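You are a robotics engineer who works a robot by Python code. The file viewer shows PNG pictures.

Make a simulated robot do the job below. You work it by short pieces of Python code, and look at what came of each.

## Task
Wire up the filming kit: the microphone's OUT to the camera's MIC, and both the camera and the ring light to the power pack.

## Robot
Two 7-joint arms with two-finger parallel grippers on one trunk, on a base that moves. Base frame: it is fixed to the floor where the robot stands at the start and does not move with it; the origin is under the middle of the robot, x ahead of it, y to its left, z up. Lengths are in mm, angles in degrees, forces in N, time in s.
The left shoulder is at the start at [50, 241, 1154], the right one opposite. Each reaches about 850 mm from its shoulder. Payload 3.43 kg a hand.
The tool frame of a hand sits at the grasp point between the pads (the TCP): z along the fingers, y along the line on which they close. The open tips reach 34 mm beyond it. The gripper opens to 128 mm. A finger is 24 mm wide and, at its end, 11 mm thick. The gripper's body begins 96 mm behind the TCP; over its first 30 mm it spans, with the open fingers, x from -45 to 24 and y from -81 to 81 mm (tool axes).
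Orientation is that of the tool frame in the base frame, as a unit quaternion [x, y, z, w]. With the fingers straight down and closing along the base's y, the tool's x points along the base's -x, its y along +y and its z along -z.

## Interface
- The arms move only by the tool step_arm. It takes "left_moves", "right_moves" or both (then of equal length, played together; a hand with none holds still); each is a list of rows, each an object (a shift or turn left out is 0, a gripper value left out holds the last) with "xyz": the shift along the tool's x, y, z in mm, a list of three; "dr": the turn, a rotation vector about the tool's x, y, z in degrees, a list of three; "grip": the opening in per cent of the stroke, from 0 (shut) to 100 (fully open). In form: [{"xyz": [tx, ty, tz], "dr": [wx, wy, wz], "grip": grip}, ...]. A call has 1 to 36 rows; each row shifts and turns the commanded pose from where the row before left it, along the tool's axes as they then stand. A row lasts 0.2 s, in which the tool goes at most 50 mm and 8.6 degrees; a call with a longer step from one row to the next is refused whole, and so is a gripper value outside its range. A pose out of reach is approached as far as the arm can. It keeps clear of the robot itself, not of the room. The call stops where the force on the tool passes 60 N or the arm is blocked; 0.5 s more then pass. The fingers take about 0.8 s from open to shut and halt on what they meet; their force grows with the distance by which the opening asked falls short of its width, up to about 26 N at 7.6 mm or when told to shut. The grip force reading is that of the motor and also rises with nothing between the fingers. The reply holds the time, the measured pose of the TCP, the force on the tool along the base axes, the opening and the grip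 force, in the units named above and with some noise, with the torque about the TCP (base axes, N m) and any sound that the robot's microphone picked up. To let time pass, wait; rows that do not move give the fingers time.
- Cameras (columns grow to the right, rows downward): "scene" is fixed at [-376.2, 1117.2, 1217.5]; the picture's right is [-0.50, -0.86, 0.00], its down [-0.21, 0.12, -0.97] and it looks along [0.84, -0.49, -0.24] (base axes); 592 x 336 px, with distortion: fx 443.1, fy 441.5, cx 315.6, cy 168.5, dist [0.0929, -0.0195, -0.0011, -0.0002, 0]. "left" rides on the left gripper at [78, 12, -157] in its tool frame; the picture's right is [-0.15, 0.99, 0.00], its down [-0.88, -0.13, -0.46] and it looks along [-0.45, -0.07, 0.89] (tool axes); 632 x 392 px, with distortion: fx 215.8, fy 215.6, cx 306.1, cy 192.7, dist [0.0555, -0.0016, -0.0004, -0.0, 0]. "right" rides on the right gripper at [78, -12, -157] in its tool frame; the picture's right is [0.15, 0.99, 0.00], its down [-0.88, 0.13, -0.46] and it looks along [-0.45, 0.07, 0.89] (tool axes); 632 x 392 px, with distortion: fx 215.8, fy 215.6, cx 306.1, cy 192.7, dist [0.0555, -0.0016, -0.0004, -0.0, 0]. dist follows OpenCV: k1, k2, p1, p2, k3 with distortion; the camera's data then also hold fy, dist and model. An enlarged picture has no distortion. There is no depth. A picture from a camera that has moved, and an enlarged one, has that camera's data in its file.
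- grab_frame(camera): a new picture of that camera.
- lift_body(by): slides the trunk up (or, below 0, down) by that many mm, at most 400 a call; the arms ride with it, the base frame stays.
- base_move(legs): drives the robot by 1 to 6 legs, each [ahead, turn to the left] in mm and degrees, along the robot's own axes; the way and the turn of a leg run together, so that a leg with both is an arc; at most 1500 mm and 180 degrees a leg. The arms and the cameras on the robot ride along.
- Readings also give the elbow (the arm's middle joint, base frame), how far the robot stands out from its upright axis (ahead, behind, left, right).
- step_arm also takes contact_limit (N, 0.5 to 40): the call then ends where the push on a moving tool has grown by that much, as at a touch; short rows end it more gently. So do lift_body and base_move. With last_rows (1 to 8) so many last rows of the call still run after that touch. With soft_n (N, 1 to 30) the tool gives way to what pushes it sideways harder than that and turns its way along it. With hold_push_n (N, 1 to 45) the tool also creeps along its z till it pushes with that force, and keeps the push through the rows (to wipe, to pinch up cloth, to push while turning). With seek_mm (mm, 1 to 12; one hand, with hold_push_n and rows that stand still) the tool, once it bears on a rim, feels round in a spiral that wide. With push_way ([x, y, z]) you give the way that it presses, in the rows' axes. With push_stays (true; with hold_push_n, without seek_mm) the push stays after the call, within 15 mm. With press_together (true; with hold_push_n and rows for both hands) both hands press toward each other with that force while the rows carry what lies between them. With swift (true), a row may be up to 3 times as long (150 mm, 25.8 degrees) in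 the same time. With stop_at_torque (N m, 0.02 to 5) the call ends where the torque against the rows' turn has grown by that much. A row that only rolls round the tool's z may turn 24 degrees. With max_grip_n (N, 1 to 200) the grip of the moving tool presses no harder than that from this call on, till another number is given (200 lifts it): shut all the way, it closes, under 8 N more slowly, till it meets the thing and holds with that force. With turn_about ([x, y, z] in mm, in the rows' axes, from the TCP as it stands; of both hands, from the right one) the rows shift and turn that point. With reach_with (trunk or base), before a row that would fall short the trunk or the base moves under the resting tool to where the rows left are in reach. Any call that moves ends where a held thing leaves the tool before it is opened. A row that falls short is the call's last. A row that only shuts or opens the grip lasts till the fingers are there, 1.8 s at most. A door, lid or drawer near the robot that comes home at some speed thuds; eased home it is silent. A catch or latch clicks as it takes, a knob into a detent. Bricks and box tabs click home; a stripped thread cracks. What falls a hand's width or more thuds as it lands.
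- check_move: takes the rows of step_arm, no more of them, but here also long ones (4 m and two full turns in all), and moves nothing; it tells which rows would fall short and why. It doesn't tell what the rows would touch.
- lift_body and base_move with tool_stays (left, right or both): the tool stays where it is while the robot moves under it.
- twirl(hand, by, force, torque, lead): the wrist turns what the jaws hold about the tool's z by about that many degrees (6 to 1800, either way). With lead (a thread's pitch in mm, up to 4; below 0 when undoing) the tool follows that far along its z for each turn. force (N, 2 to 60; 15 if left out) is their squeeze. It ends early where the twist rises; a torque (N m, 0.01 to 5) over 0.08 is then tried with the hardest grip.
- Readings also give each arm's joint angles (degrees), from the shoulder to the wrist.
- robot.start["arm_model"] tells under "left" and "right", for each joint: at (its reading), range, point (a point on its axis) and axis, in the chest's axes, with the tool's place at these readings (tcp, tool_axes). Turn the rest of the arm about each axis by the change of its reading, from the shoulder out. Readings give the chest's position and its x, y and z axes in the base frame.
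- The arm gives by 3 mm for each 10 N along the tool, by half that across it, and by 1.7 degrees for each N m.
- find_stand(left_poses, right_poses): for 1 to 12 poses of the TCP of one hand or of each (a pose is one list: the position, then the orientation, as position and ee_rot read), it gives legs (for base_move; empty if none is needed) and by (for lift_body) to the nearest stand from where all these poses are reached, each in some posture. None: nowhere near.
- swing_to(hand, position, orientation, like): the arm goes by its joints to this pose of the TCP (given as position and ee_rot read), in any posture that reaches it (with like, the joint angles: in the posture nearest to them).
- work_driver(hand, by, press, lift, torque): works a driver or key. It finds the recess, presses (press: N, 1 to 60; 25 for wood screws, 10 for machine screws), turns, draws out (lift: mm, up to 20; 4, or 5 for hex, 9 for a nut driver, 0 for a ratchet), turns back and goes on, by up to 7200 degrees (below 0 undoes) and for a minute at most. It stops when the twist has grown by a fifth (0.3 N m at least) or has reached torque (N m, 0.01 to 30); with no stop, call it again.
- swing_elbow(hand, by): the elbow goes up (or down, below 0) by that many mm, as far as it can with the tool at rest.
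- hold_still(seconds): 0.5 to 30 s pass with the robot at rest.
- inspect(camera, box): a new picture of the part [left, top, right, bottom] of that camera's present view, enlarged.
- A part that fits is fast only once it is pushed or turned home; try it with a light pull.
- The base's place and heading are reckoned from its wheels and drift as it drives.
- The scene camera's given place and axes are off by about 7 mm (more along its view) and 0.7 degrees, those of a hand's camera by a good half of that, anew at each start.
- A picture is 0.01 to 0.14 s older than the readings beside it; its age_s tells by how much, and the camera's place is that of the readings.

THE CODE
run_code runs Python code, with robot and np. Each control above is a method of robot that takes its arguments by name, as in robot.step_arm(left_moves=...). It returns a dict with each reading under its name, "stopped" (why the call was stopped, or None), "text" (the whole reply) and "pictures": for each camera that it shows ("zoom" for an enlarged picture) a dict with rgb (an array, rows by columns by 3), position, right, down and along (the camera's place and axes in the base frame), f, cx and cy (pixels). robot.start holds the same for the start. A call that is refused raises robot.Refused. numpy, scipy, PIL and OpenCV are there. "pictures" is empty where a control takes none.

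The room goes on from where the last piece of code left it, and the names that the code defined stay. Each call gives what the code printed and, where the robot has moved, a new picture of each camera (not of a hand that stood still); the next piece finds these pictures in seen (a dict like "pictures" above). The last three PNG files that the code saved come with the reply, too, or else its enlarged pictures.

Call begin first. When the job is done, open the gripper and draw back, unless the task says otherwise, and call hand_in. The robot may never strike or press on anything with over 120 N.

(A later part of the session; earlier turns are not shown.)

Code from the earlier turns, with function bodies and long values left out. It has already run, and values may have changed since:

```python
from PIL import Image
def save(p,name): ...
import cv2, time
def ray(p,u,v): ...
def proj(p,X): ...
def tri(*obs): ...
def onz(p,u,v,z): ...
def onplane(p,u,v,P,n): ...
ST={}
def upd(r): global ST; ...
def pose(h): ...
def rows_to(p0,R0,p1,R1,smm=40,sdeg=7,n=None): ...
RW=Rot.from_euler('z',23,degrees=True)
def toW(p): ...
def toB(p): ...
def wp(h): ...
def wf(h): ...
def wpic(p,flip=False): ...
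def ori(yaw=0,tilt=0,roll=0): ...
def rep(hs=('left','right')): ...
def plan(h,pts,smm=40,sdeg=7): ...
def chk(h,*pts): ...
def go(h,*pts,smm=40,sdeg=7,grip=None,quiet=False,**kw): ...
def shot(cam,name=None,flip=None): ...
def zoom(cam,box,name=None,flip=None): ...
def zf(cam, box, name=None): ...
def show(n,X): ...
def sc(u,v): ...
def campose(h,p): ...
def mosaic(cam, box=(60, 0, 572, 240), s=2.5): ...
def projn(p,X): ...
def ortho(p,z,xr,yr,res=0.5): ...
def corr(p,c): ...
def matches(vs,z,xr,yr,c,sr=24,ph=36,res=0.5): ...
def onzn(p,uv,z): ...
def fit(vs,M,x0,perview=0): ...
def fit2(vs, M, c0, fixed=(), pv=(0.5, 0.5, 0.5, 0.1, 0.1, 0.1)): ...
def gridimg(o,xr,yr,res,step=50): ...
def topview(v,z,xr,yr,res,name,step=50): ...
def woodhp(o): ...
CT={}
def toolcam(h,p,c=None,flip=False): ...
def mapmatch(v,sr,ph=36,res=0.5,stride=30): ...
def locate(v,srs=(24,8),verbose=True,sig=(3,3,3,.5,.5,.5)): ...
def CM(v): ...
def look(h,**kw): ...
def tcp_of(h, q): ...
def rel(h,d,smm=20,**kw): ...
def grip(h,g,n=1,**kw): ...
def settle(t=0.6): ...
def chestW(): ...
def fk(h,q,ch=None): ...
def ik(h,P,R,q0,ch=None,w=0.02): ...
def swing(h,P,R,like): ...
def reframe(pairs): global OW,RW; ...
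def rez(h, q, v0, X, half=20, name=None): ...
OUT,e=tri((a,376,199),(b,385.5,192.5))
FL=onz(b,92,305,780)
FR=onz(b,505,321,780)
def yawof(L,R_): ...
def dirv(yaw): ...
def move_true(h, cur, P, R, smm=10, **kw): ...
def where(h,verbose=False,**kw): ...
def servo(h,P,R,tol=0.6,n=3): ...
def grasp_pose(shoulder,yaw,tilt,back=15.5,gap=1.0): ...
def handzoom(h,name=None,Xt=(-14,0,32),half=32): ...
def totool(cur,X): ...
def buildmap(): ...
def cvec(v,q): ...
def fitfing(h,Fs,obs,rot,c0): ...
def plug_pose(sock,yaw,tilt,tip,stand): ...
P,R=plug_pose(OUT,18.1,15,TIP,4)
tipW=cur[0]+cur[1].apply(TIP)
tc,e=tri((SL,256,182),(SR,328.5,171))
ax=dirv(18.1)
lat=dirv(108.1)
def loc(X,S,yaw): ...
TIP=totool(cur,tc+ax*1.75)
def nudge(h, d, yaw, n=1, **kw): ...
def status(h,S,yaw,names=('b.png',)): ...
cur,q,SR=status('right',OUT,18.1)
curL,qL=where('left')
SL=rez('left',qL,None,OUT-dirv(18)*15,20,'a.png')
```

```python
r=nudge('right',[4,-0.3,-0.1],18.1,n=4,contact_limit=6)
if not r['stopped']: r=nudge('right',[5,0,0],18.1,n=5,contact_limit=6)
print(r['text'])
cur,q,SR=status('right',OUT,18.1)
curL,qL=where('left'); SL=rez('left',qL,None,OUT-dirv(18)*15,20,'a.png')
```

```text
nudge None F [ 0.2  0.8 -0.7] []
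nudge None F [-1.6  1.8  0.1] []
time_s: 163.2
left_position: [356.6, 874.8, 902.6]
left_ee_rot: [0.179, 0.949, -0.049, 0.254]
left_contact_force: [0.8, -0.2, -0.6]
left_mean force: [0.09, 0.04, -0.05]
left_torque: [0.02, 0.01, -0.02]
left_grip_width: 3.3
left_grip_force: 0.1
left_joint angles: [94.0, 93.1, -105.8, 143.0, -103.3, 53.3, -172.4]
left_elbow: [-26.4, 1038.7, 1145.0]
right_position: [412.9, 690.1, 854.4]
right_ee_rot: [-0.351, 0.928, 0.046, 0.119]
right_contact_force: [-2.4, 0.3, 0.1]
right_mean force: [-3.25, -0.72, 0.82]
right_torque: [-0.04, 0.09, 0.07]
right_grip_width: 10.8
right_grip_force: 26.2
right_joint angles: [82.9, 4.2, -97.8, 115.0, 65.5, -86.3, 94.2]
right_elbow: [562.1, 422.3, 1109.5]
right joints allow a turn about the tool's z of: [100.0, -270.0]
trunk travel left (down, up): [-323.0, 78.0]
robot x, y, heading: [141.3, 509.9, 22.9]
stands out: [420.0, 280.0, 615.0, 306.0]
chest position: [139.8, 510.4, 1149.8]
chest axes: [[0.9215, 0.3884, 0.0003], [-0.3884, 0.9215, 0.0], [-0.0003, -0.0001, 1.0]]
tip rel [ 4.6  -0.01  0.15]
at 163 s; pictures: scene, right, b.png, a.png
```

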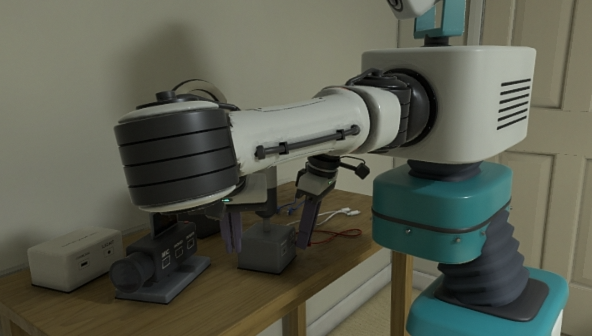

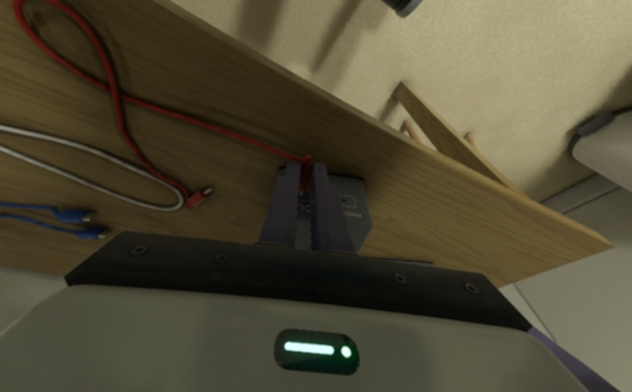

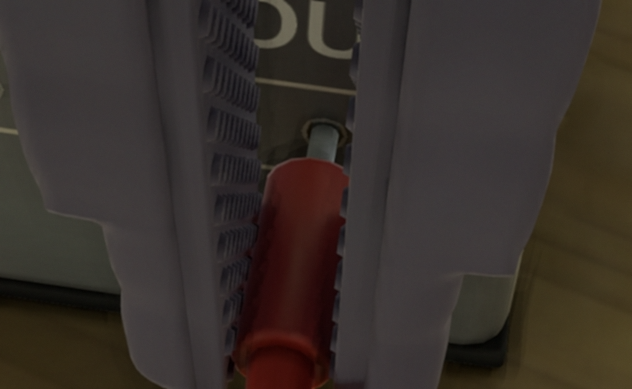

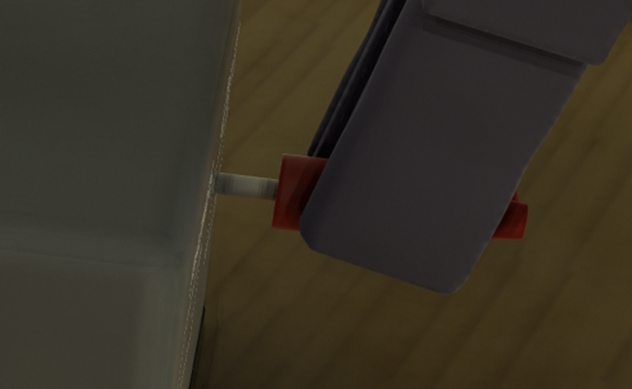

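```python
def nudge(h,d,yaw,n=1,**kw):
    dw=dirv(yaw)*d[0]+dirv(yaw+90)*d[1]+np.array([0,0,d[2]])
    dt=wp(h)[1].inv().apply(dw)/n
    r=upd(robot.step_arm(**{h+'_moves':[{'xyz':[float(x) for x in dt]}]*n+[{'xyz':[0,0,0]}]*4},**kw))
    ex=[l for l in r['text'].split('\n') if not any(l.startswith(k) for k in ('time_s','left_','right_','trunk travel','robot x','stands out','chest','left joints','right joints'))]
    F=RW.inv().apply(r.get(h+'_mean force',r[h+'_contact_force'])); r['F']=np.array([F@dirv(yaw),F@dirv(yaw+90),F[2]])
    print('nudge',d,'F',r['F'].round(1),ex)
    return r
for i in range(2):
    r=nudge('right',[3,0,0],18.1,n=3,contact_limit=6)
    cur,q,SR=status('right',OUT,18.1)
    if r['stopped'] or r['F'][0]<-9: break
curL,qL=where('left'); SL=rez('left',qL,None,OUT-dirv(18)*15,20,'a.png')
```

```text
nudge [3, 0, 0] F [-2.7  1.7 -0.2] []
tip rel [ 6.69 -0.01  0.24]
nudge [3, 0, 0] F [-6.7  0.2  3.3] []
tip rel [8.63 0.03 0.22]
at 166 s; pictures: scene, right, b.png, a.png
```

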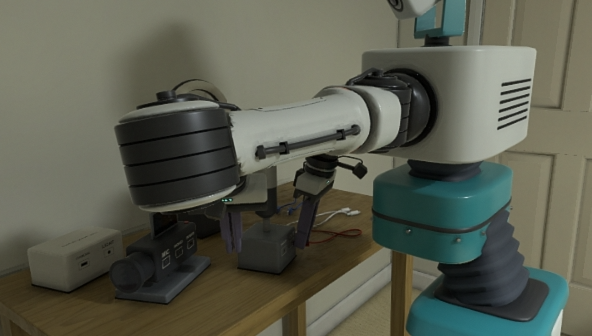

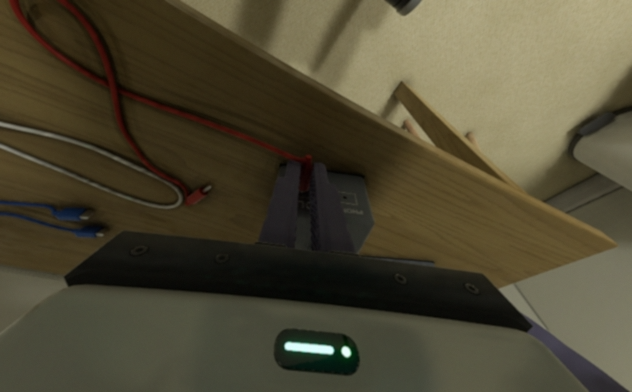

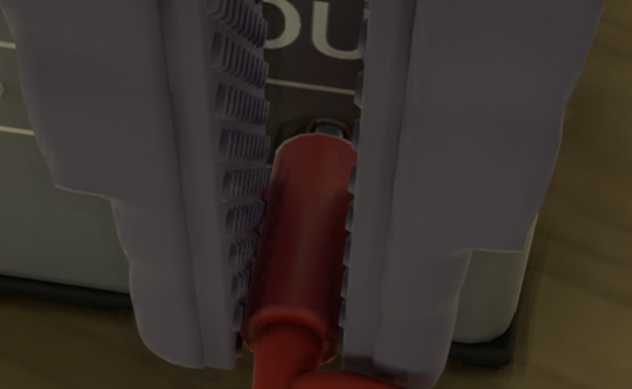

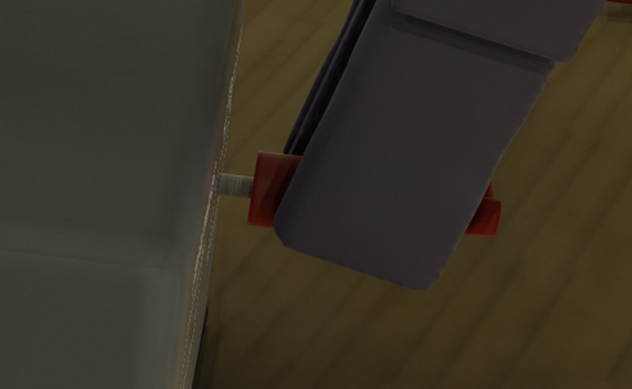

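```python
for i in range(2):
    r=nudge('right',[2,0,0.3],18.1,n=2,contact_limit=7)
    cur,q,SR=status('right',OUT,18.1)
    if r['stopped'] or r['F'][0]<-12: break
curL,qL=where('left'); SL=rez('left',qL,None,OUT-dirv(18)*15,20,'a.png')
```

```text
nudge [2, 0, 0.3] F [-9.8 -0.2  3.8] []
tip rel [9.77 0.02 0.17]
nudge [2, 0, 0.3] F [-7.9 -0.6  1.1] []
tip rel [11.95  0.06  0.22]
at 169 s; pictures: scene, b.png, a.png
```

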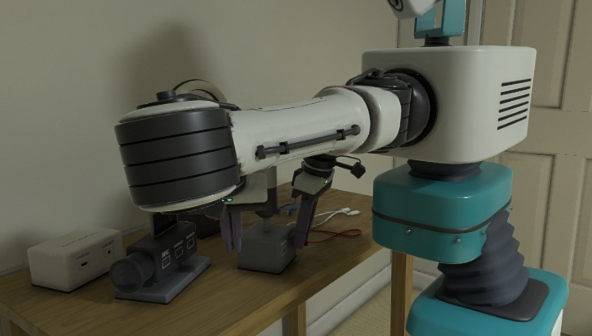

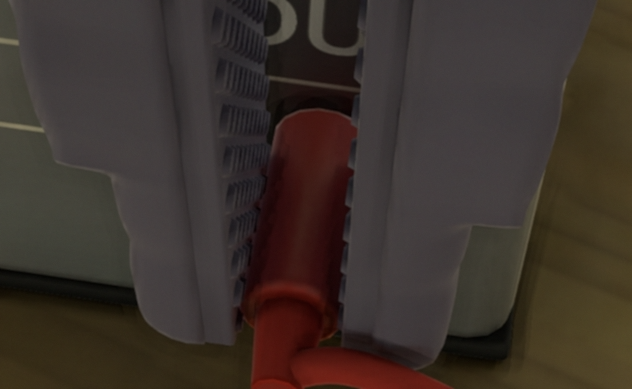

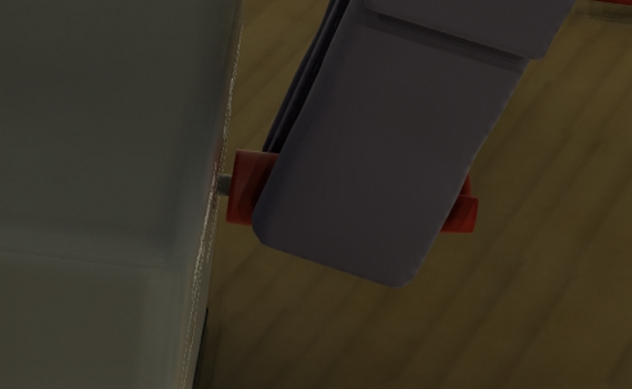

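```python
for i in range(3):
    r=nudge('right',[1.5,0,0.1],18.1,n=2,contact_limit=7)
    cur,q,SR=status('right',OUT,18.1)
    if r['stopped'] or r['F'][0]<-12: break
curL,qL=where('left'); SL=rez('left',qL,None,OUT-dirv(18)*15,20,'a.png')
```

```text
nudge [1.5, 0, 0.1] F [-7.8 -0.   0.8] ['heard: snap']
tip rel [13.55 -0.03  0.23]
nudge [1.5, 0, 0.1] F [-10.5   0.5   1.5] []
tip rel [14.   -0.02  0.2 ]
nudge [1.5, 0, 0.1] F [-12.    0.2   1.8] []
tip rel [14.05  0.    0.19]
at 173 s; pictures: scene, b.png, a.png
```

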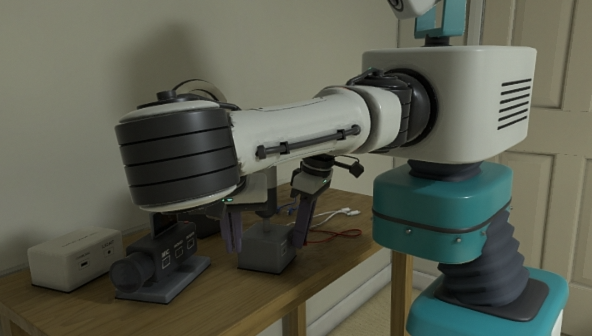

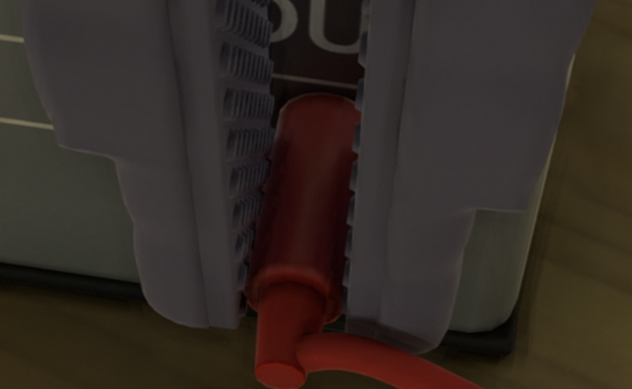

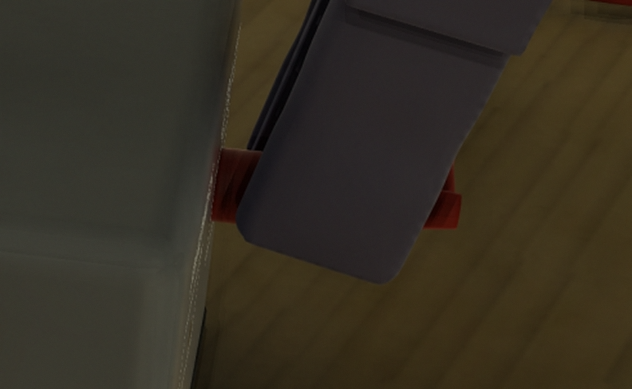

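```python
def ease(h,yaw,target=1.5,n=8):
    for i in range(n):
        r=nudge(h,[-1.3,0,0],yaw)
        if r['F'][0]>target: break
    return r
ease('right',18.1,n=9); cur,q,SR=status('right',OUT,18.1)
grip('right',20,2)
p,R=wp('right'); go('right',(p-R.apply([0,0,45]),R),smm=10); settle()
curL,qL=where('left'); SL=rez('left',qL,None,OUT-dirv(18)*15,20,'a.png')
```

```text
nudge [-1.3, 0, 0] F [-10.    0.6   1.2] []
nudge [-1.3, 0, 0] F [-8.3  0.2  1. ] []
nudge [-1.3, 0, 0] F [-6.   0.4  0.7] []
nudge [-1.3, 0, 0] F [-4.4 -0.1  2.5] []
nudge [-1.3, 0, 0] F [-2.8  0.5  2.2] []
nudge [-1.3, 0, 0] F [-0.4  1.1 -0.1] []
nudge [-1.3, 0, 0] F [ 3.3  1.5 -1.6] []
tip rel [13.98 -0.07  0.36]
right grip 25.7 0.1 None
right p [ 24.34 544.93 898.9 ] z [ 0.24  0.08 -0.97] y [-0.31  0.95 -0.  ] F [0.53 0.21 0.  ] grip 25.7 0.0 j [87.4, 4.2, -92.3, 117.2, 72.1, -90.2, 94.6] elb [  66.82  244.12 1128.9 ]
at 184 s; pictures: scene, right, b.png, a.png
```

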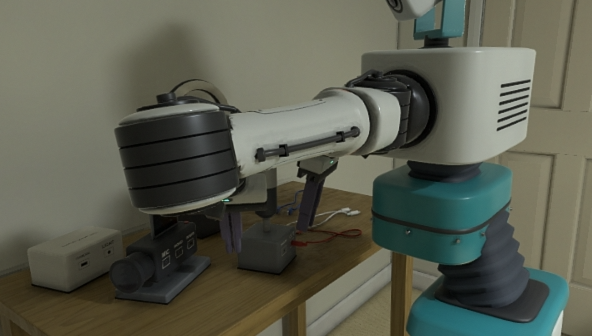

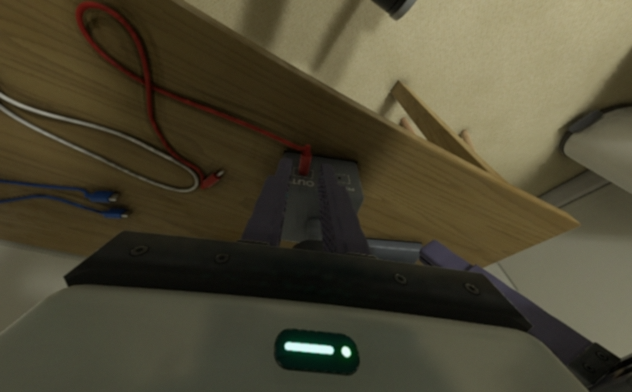

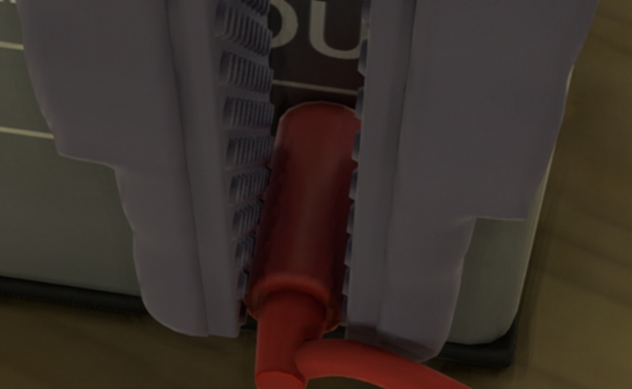

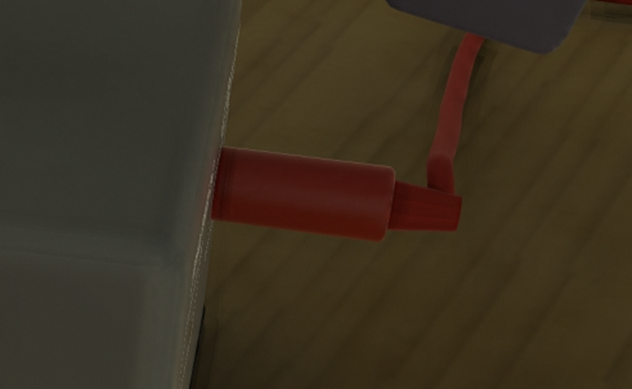

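```python
go('right',([10,480,940],ori(18,15)),([110,380,930],ori(20,5)),grip=100); settle()
cur,qa=where('right',True); za=rez('right',qa,None,[150,455,786],30,'a.png')
go('right',([120,300,920],ori(60,15))); settle()
cur,qb=where('right',True); zb=rez('right',qb,None,[150,455,786],26,'b.png')
topview(qa,786,(-20,300),(160,620),0.45,'c.png')
```

```text
right p [113.91 380.29 926.9 ] z [ 0.08  0.04 -1.  ] y [-0.34  0.94  0.01] F [-0.37  0.92  0.8 ] grip 128.1 0.1 j [88.3, 35.5, -86.1, 115.0, 85.8, -90.4, 59.0] elb [  17.43   82.59 1144.3 ]
locate n 277 med 0.021 dpos [ 0.69 -1.82 -0.24] drot [ 0.06 -0.06 -0.01]
right p [118.95 299.32 919.7 ] z [ 0.13  0.22 -0.97] y [-0.87  0.5  -0.  ] F [-0.24  0.21 -0.3 ] grip 128.1 0.1 j [83.8, 58.9, -83.3, 121.3, 87.5, -77.9, 1.8] elb [ -72.35   -6.5  1133.6 ]
locate n 268 med 0.029 dpos [ 0.15  0.09 -0.26] drot [-0.01 -0.02 -0.04]
at 189 s; pictures: scene, right, a.png, b.png, c.png
```

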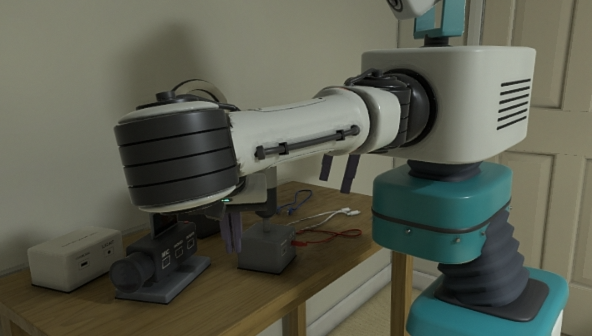

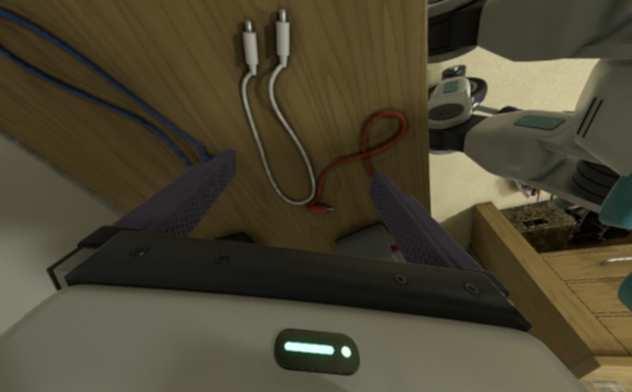

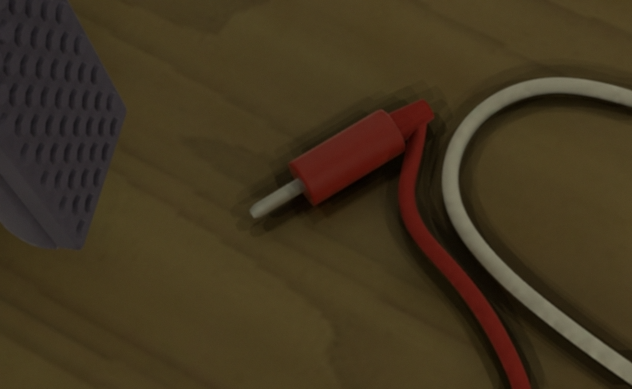

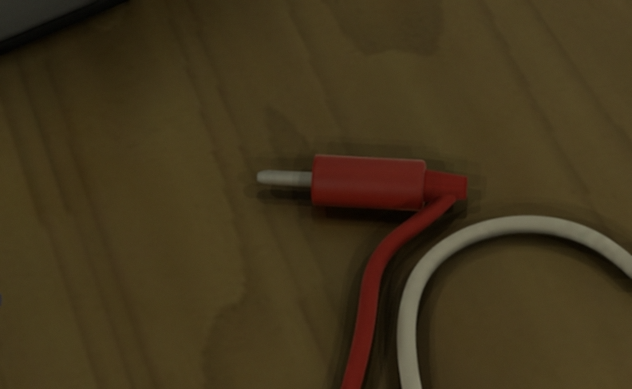

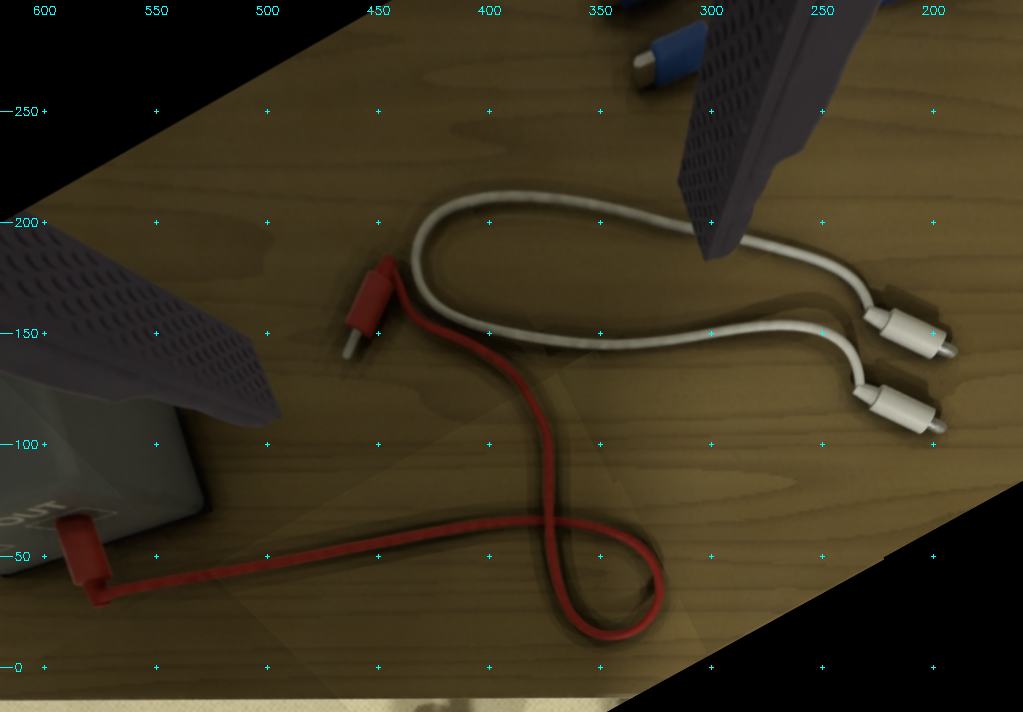

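```python
t,e=tri((za,256,211),(zb,263,177)); s,e2=tri((za,303,184),(zb,314,180)); en,e3=tri((za,429,110),(zb,466,186)); print(t,e,s,e2,en,e3)
yw=np.degrees(np.arctan2(*(t-en)[[1,0]])); print(yw)
P,R=grasp_pose(s,yw,0,back=2); print(P)
go('right',([140,400,900],ori(110,5)),(P+[0,0,40],R),grip=17); settle()
cur,q=servo('right',P+[0,0,14],R,tol=1.0,n=2)
move_true('right',cur,P+[0,0,0.5],R,smm=3,contact_limit=5); settle(0.5)
cur,q=where('right'); print(cur[0]-P,wf('right')); rez('right',q,None,s,32,'a.png')
```

```text
[140.38 464.56 785.73] [0.1, 0.1] [151.05 458.49 787.02] [0.2, 0.2] [182.52 442.82 789.08] [0.2, 0.2]
152.71198541388534
[152.82 457.58 815.  ]
right p [153.66 458.33 857.2 ] z [-0. -0. -1.] y [-0.46 -0.89  0.  ] F [ 0.16 -0.39  0.7 ] grip 21.3 0.0 j [83.8, 16.6, -92.7, 91.2, 84.1, -86.0, -78.3] elb [  58.63  173.4  1116.3 ]
err [  0.37   2.51 -29.29] [ 0.21 -0.05 -0.11]
err [1.06 0.2  0.61] [ 0.22 -0.07 -0.08]
err [ 0.14 -0.2  -0.22] [-0.17 -0.37  0.42]
[-0.32 -0.77  1.78] [ 0.71  0.13 -0.7 ]
at 197 s; pictures: scene, right, a.png
```

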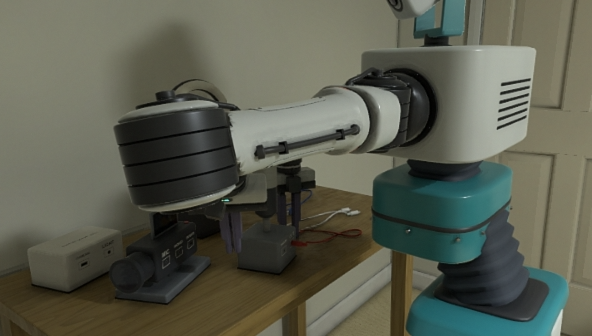

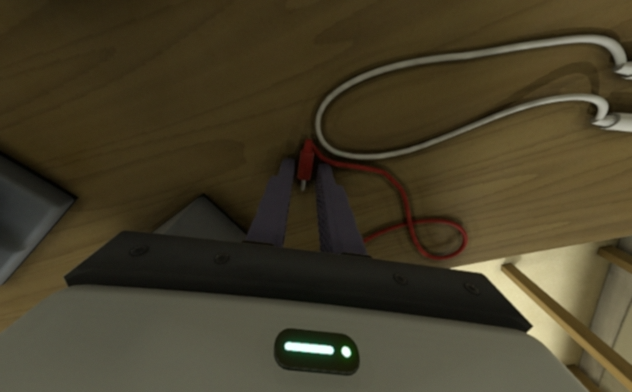

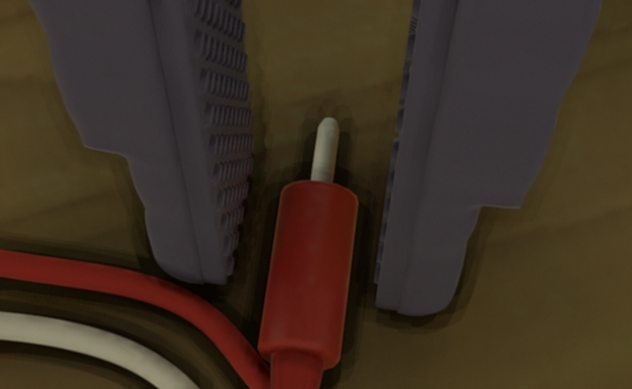

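```python
move_true('right',cur,P+[0,0,0.3],R,smm=2); grip('right',0,3)
rel('right',[0,0,22],smm=8)
P2=np.array([213,503,815.]); R2=ori(50,0)
go('right',([185,465,838],ori(100,0)),([213,495,838],ori(55,0)),(P2+[0,0,12],R2),smm=12,sdeg=5); settle()
cur,q=where('right'); print(cur[0])
move_true('right',cur,P2+[0,0,0.8],R2,smm=3,contact_limit=4); settle(0.4)
grip('right',17,2); rel('right',[0,0,50],smm=10); settle(1)
cur,q=where('right'); za=rez('right',q,None,P2-[5,5,29],34,'a.png')
```

```text
right grip 10.7 26.4 None
right p [154.19 461.59 835.2 ] z [-0. -0. -1.] y [-0.46 -0.89  0.  ] F [ 0.2 -0.3 -0.5] grip 10.7 26.0 j [82.4, 15.7, -94.7, 89.7, 82.7, -83.5, -78.4] elb [  57.52  180.95 1111.6 ]
right p [212.6  501.03 829.3 ] z [-0.  0. -1.] y [-0.77  0.64  0.  ] F [-0.62 -0.17 -0.9 ] grip 10.7 26.0 j [79.5, 4.1, -90.2, 67.2, 80.6, -84.9, 13.0] elb [  61.12  242.76 1094.9 ]
[212.11 499.58 830.48]
Traceback (most recent call last):
  File "code53", line 7, in <module>
    move_true('right',cur,P2+[0,0,0.8],R2,smm=3,contact_limit=4); settle(0.4)
                                                                  ~~~~~~^^^^^
  File "code22", line 6, in settle
    def settle(t=0.6): return upd(robot.hold_still(seconds=t))
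                                  ~~~~~~~~~~~~~~~~^^^^^^^^^^^
Refused: 0.4 is not a number from 0.5 to 30
at 207 s; pictures: scene, right, 720_zoom.png, 721_zoom.png, 722_zoom.png
```

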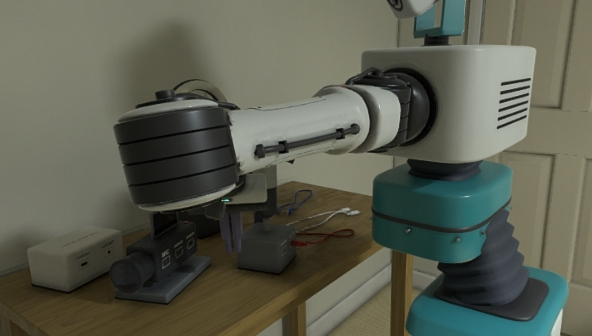

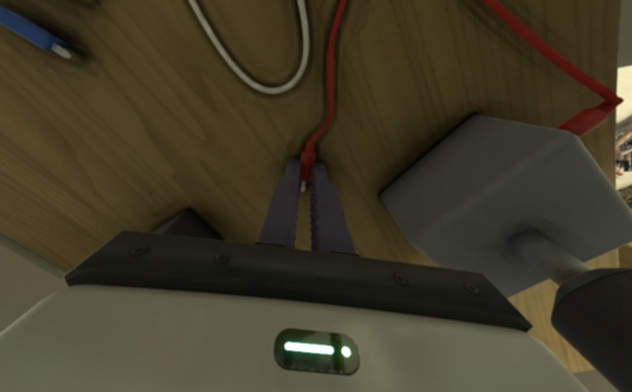

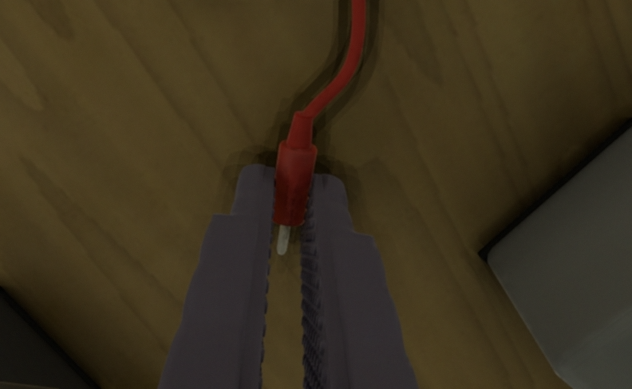

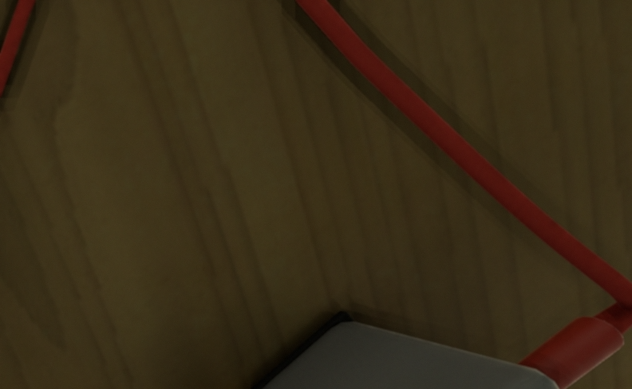

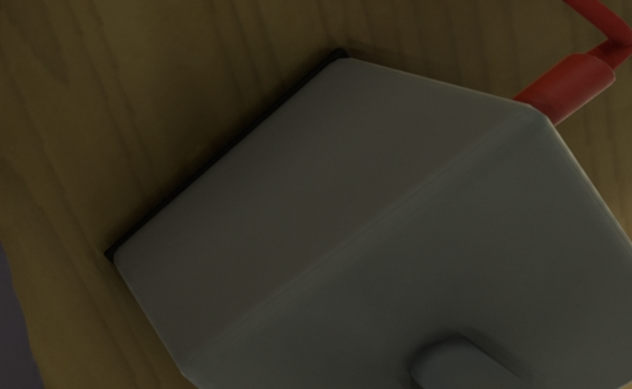

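```python
settle(0.5); print(wf('right'),wp('right')[0])
grip('right',17,2); rel('right',[0,0,40],smm=10); grip('right',60,1); settle(1)
cur,qa=where('right'); za=rez('right',qa,None,P2-[5,5,29],30,'a.png')
go('right',([200,420,900],ori(10,5)),grip=100); settle()
cur,qb=where('right'); zb=rez('right',qb,None,P2-[5,5,29],30,'b.png')
```

```text
[-0.07 -0.41 -0.3 ] [213.16 504.6  813.3 ]
right grip 22.0 0.1 None
right p [213.92 506.12 853.3 ] z [-0. -0. -1.] y [-0.76  0.65 -0.  ] F [-0.24  0.21 -0.4 ] grip 21.8 0.0 j [81.2, 3.2, -88.1, 66.8, 81.5, -87.8, 13.4] elb [  61.33  246.8  1104.3 ]
right grip 76.8 0.0 None
right p [200.78 419.58 899.9 ] z [ 0.08  0.02 -1.  ] y [-0.17  0.99  0.01] F [-0.87  0.26 -0.9 ] grip 128.0 0.1 j [83.8, 22.3, -85.1, 90.2, 80.4, -89.7, 57.2] elb [  44.18  145.11 1123.3 ]
at 215 s; pictures: scene, right, a.png, b.png
```

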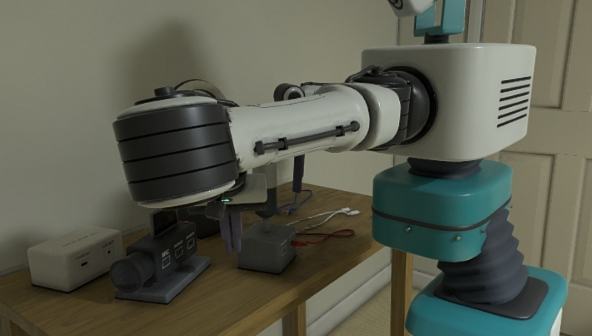

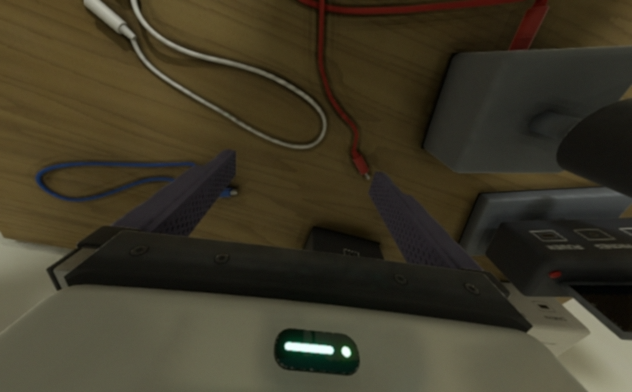

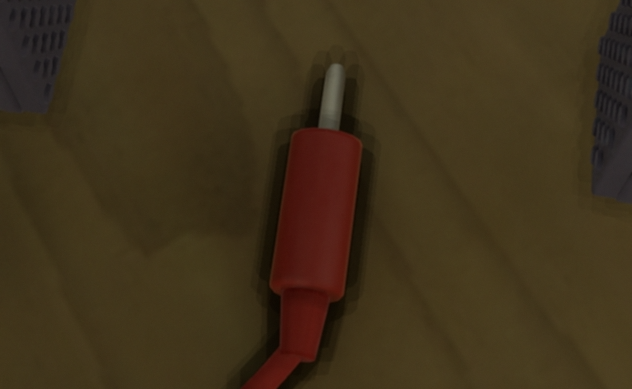

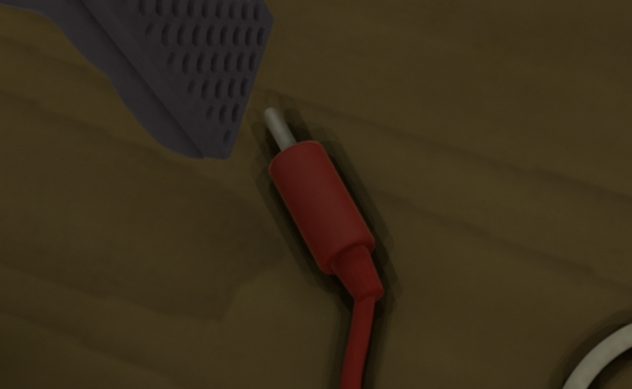

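```python
t,e=tri((za,335,72),(zb,272,115)); en,e3=tri((za,297,355),(zb,369,291)); print(t,e,en,e3)
ywr=np.degrees(np.arctan2(*(t-en)[[1,0]])); R1S=t-dirv(ywr)*12.2; R1T=t+dirv(ywr)*1.75; print(ywr,R1S)
MICAX=np.array([103,590.])
def segd(a,b,c,d):
    s=np.linspace(0,1,25)[:,None]; A=a+(b-a)*s; B=c+(d-c)*s
    return np.min(np.linalg.norm(A[:,None]-B[None],axis=2))
def clear(h,q=None):
    P,R,pts=fk(h,ST[h+'_joint angles'] if q is None else q)
    hand=P-R.apply([0,0,120]); cam=P+R.apply(CT[h][0])
    segs={'upper':(pts[1],pts[3],60),'fore':(pts[3],pts[5],52),'wrist':(pts[5],hand,55),'body':(P+R.apply([-10,-50,-110]),P+R.apply([-10,50,-110]),38),'cam':(cam,cam+R.apply([0,0,-15]),30)}
    obs={'mic':[(np.r_[MICAX,880],np.r_[MICAX,997],30)],'screen':[(np.array([197,802,937.]),np.array([228,725,937.]),4)],'ring':[(np.array([385,522+100*np.cos(a),1060+100*np.sin(a)]),np.array([385,522+100*np.cos(a+.53),1060+100*np.sin(a+.53)]),18) for a in np.arange(12)*np.pi/6]}
    out={}
    for on,L in obs.items():
        out[on]=min((round(segd(a,b,c,d)-r-r2),sn) for sn,(a,b,r) in segs.items() for c,d,r2 in L)
    return out
go('right',([170,300,960],ori(10,0)),([120,120,980],ori(10,0)))
go('left',([50,760,980],ori(-20,20)),([90,760,1095],ori(10,10)),grip=22)
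Pg,Rg=grasp_pose(R1S,ywr,10); print(Pg)
go('left',([Pg[0],Pg[1],1085],Rg)); print(clear('left'))
```

```text
[222.24 514.66 785.77] [0.1, 0.1] [191.88 476.94 790.55] [0.0, 0.0]
51.16757227857017 [214.59 505.16 785.77]
right p [118.11 120.08 979.4 ] z [ 0.01  0.   -1.  ] y [-0.17  0.98  0.  ] F [ 0.9  -1.69 -0.2 ] grip 128.0 0.1 j [87.1, 71.5, -75.2, 108.5, 92.8, -101.3, 26.7] elb [-131.42  -40.11 1154.3 ]
NOTE ['left hand out of reach, approached as far as the arm can: row 2 (row 2: joint 4 at its end (1 is at the shoulder); short by 20.0 mm and 7.0 degrees)']
left p [ 50.22 745.18 922.5 ] z [ 0.35 -0.29 -0.89] y [ 0.63  0.78 -0.01] F [0.67 0.8  0.5 ] grip 28.3 0.0 j [103.0, 91.7, -108.9, 143.9, -101.7, 60.4, -164.2] elb [-224.63 1040.72 1146.8 ]
[201.17 488.48 816.57]
left p [ 204.8   487.18 1083.8 ] z [ 0.1   0.13 -0.99] y [-0.78  0.63  0.  ] F [-0.46  0.2  -0.5 ] grip 28.3 0.1 j [114.0, 2.4, -95.2, 68.0, -74.8, 99.6, -63.7] elb [  39.56  722.66 1281.3 ]
{'mic': (151, 'body'), 'screen': (298, 'body'), 'ring': (99, 'body')}
at 221 s; pictures: scene, right, left
```

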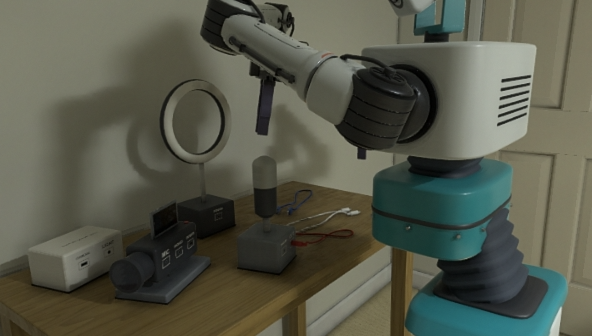

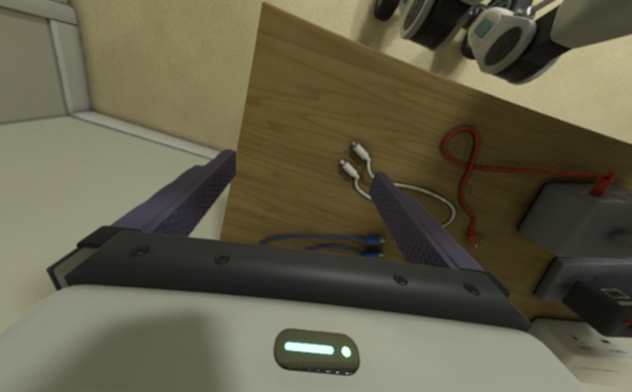

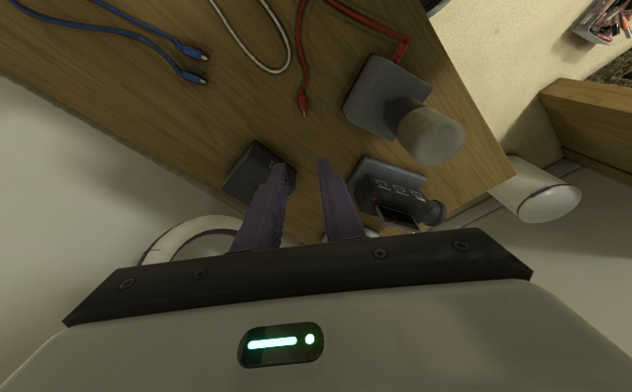

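```python
_go=go
def go(h,*pts,**kw):
    r=_go(h,*pts,**kw)
    if 'out of reach' in r['text'] or (r['stopped'] and 'contact_limit' not in kw): raise RuntimeError('move incomplete')
    return r
settle(); curL,qL=where('left',True)
z=rez('left',qL,None,[100,585,810],45,None); im=z['rgb'].copy()
BR=FR+dirv(18.1)*100; BL=FL+dirv(18.1)*100
for X in (FL,FR,BR,BL): cv2.circle(im,tuple(int(round(a)) for a in projn(z,X)[0]),2,(0,255,0),-1)
Image.fromarray(im).save('a.png')
topview(qL,780,(0,220),(480,700),0.3,'b.png',step=20); topview(qa,780,(0,220),(480,700),0.3,'c.png',step=20)
```

```text
locate n 469 med 0.026 dpos [-0.65 -3.25 -2.56] drot [ 0.08 -0.01 -0.01]
at 221 s; pictures: scene, a.png, b.png, c.png
```

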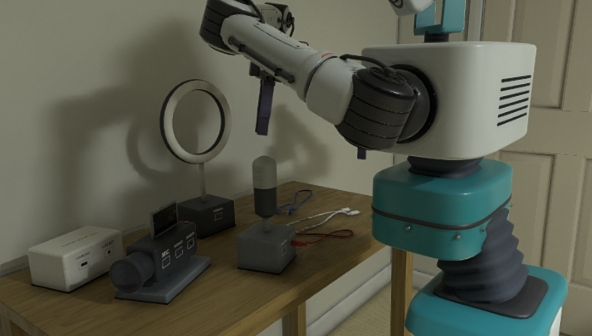

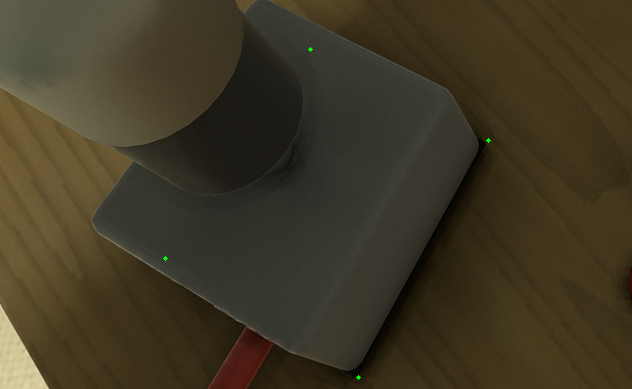

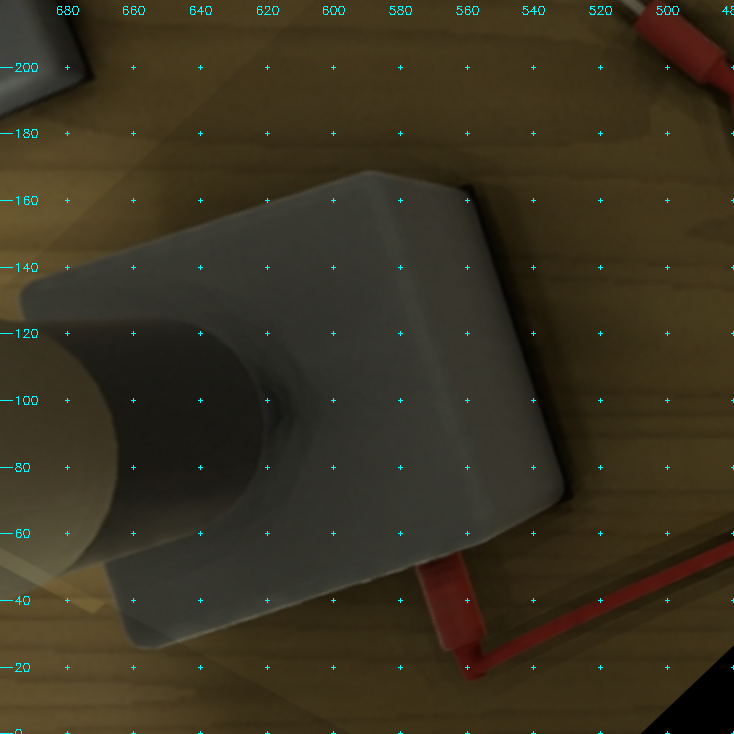

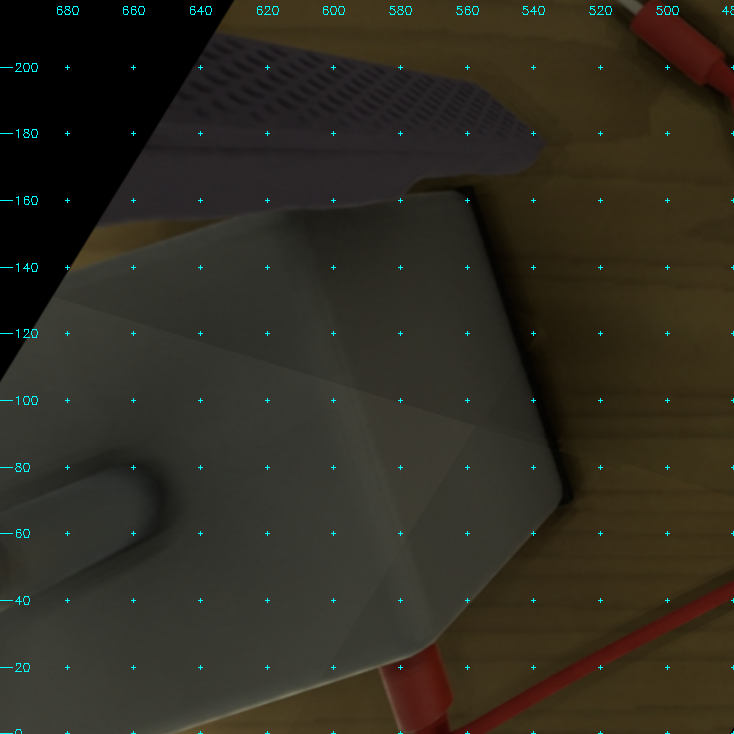

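```python
for z in (1000,930):
    go('left',([Pg[0],Pg[1],z],Rg)); print(clear('left'))
r=upd(robot.swing_elbow(hand='left',by=70)); print(r['text'].split('\n')[0],r['stopped']); rep(['left']); print(clear('left'))
go('left',([Pg[0],Pg[1],880],Rg)); print(clear('left'))
```

```text
left p [ 198.08  489.53 1000.6 ] z [ 0.11  0.14 -0.98] y [-0.78  0.63  0.  ] F [-0.12 -0.28  0.  ] grip 28.3 0.0 j [107.3, 4.7, -99.4, 76.9, -80.1, 91.9, -58.0] elb [  58.62  730.04 1245.4 ]
{'mic': (78, 'body'), 'screen': (241, 'body'), 'ring': (97, 'body')}
left p [202.77 491.32 928.4 ] z [ 0.11  0.14 -0.98] y [-0.78  0.62  0.  ] F [0.75 0.22 0.  ] grip 28.3 0.1 j [100.6, 4.6, -103.7, 78.2, -85.4, 85.6, -56.0] elb [  61.8   734.66 1207.  ]
{'mic': (33, 'body'), 'screen': (201, 'body'), 'ring': (96, 'body')}
time_s: 224.5 None
left p [203.05 491.2  928.5 ] z [ 0.1   0.13 -0.99] y [-0.78  0.63  0.  ] F [-0.42 -0.47 -0.6 ] grip 28.3 0.0 j [115.0, -1.7, -124.1, 77.9, -64.4, 69.9, -60.7] elb [  41.95  703.67 1276.9 ]
{'mic': (34, 'body'), 'screen': (201, 'body'), 'ring': (95, 'body')}
left p [202.72 487.64 882.3 ] z [ 0.11  0.14 -0.98] y [-0.78  0.62  0.  ] F [ 0.01  0.54 -0.6 ] grip 28.3 0.1 j [110.1, -3.6, -126.6, 77.0, -68.0, 66.2, -58.4] elb [  52.8   691.18 1248.  ]
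{'mic': (27, 'body'), 'screen': (188, 'body'), 'ring': (93, 'body')}
at 225 s; pictures: scene, left
```

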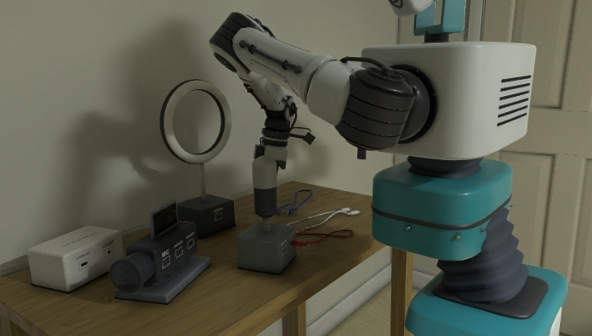

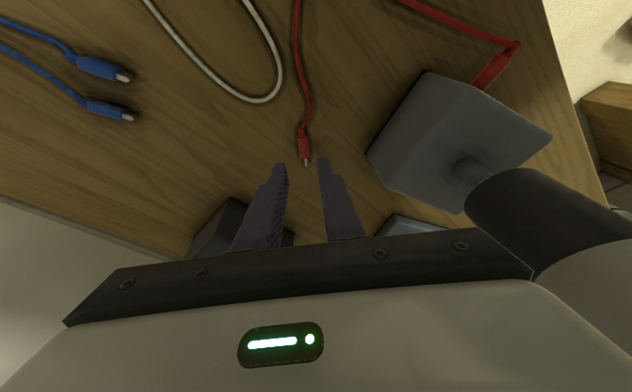

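```python
cur,q=servo('left',Pg+[0,0,16],Rg,tol=1.0,n=2); print(clear('left'))
move_true('left',cur,Pg+[0,0,1],Rg,smm=3,contact_limit=5); settle(0.5)
cur,q=where('left'); print(cur[0]-Pg,wf('left')); rez('left',q,None,R1S-dirv(ywr)*10,32,'a.png')
```

```text
err [ -0.95   2.61 -49.38] [-0.31  0.08 -0.17]
err [ 0.37  1.89 -0.07] [0.01 0.26 0.22]
err [-0.18 -0.51 -0.16] [ 0.32 -0.14  0.19]
{'mic': (23, 'body'), 'screen': (178, 'body'), 'ring': (98, 'body')}
[-0.83  0.26  1.66] [0.07 0.41 0.7 ]
at 231 s; pictures: scene, left, a.png
```

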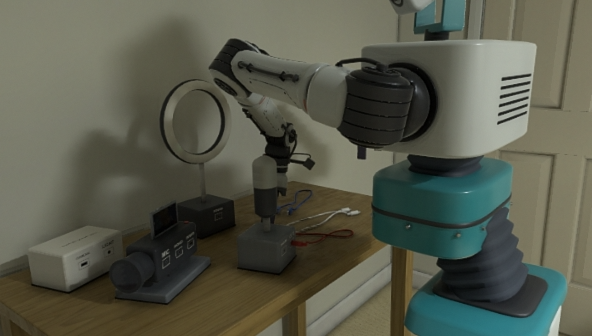

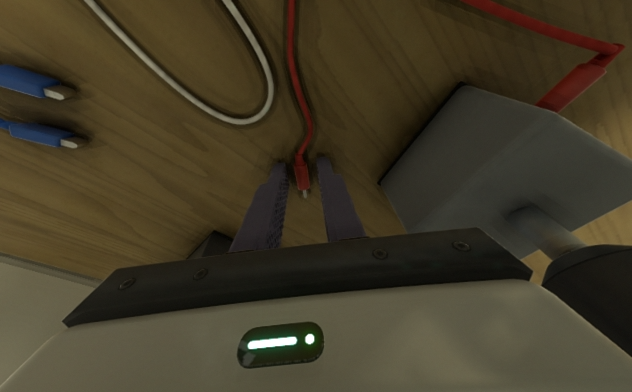

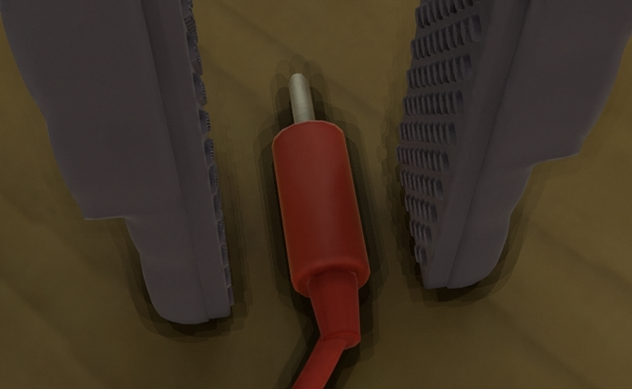

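```python
move_true('left',cur,Pg,Rg,smm=2); settle(0.5); print(wf('left'))
grip('left',0,4); cur1,q=where('left'); print(cur1[0]-Pg); G1=rez('left',q,None,R1S-dirv(ywr)*10,32,'a.png')
go('left',([Pg[0]+5,Pg[1]-8,870],Rg),smm=12); print(clear('left'))
go('right',([230,230,930],ori(95,30)),grip=100); settle()
curR,qR=where('right',True); cur,q=where('left')
c0=cur[0]+cur[1].apply([-12,0,33])
SR=rez('right',qR,None,c0,22,'b.png'); SL=rez('left',q,None,c0,32,'c.png')
```

```text
[-0.1   0.26  0.3 ]
left grip 10.8 26.4 None
[-0.64  1.03 -0.02]
left p [206.37 480.19 868.7 ] z [ 0.1   0.14 -0.98] y [-0.78  0.63  0.01] F [ 0.04  0.85 -1.4 ] grip 10.8 26.0 j [106.0, -4.2, -124.5, 73.8, -71.2, 67.6, -58.6] elb [  55.51  686.09 1234.  ]
{'mic': (36, 'body'), 'screen': (193, 'body'), 'ring': (91, 'body')}
right p [228.67 231.7  928.7 ] z [-0.05  0.5  -0.86] y [-1.   -0.09  0.01] F [-0.16  0.39 -0.4 ] grip 128.0 0.1 j [76.9, 51.4, -72.5, 76.3, 109.2, -85.8, -72.0] elb [ -42.54   18.02 1108.1 ]
locate n 402 med 0.041 dpos [-1.1  -0.37  0.24] drot [ 0.02 -0.   -0.08]
at 238 s; pictures: scene, right, left, a.png, b.png, c.png
```

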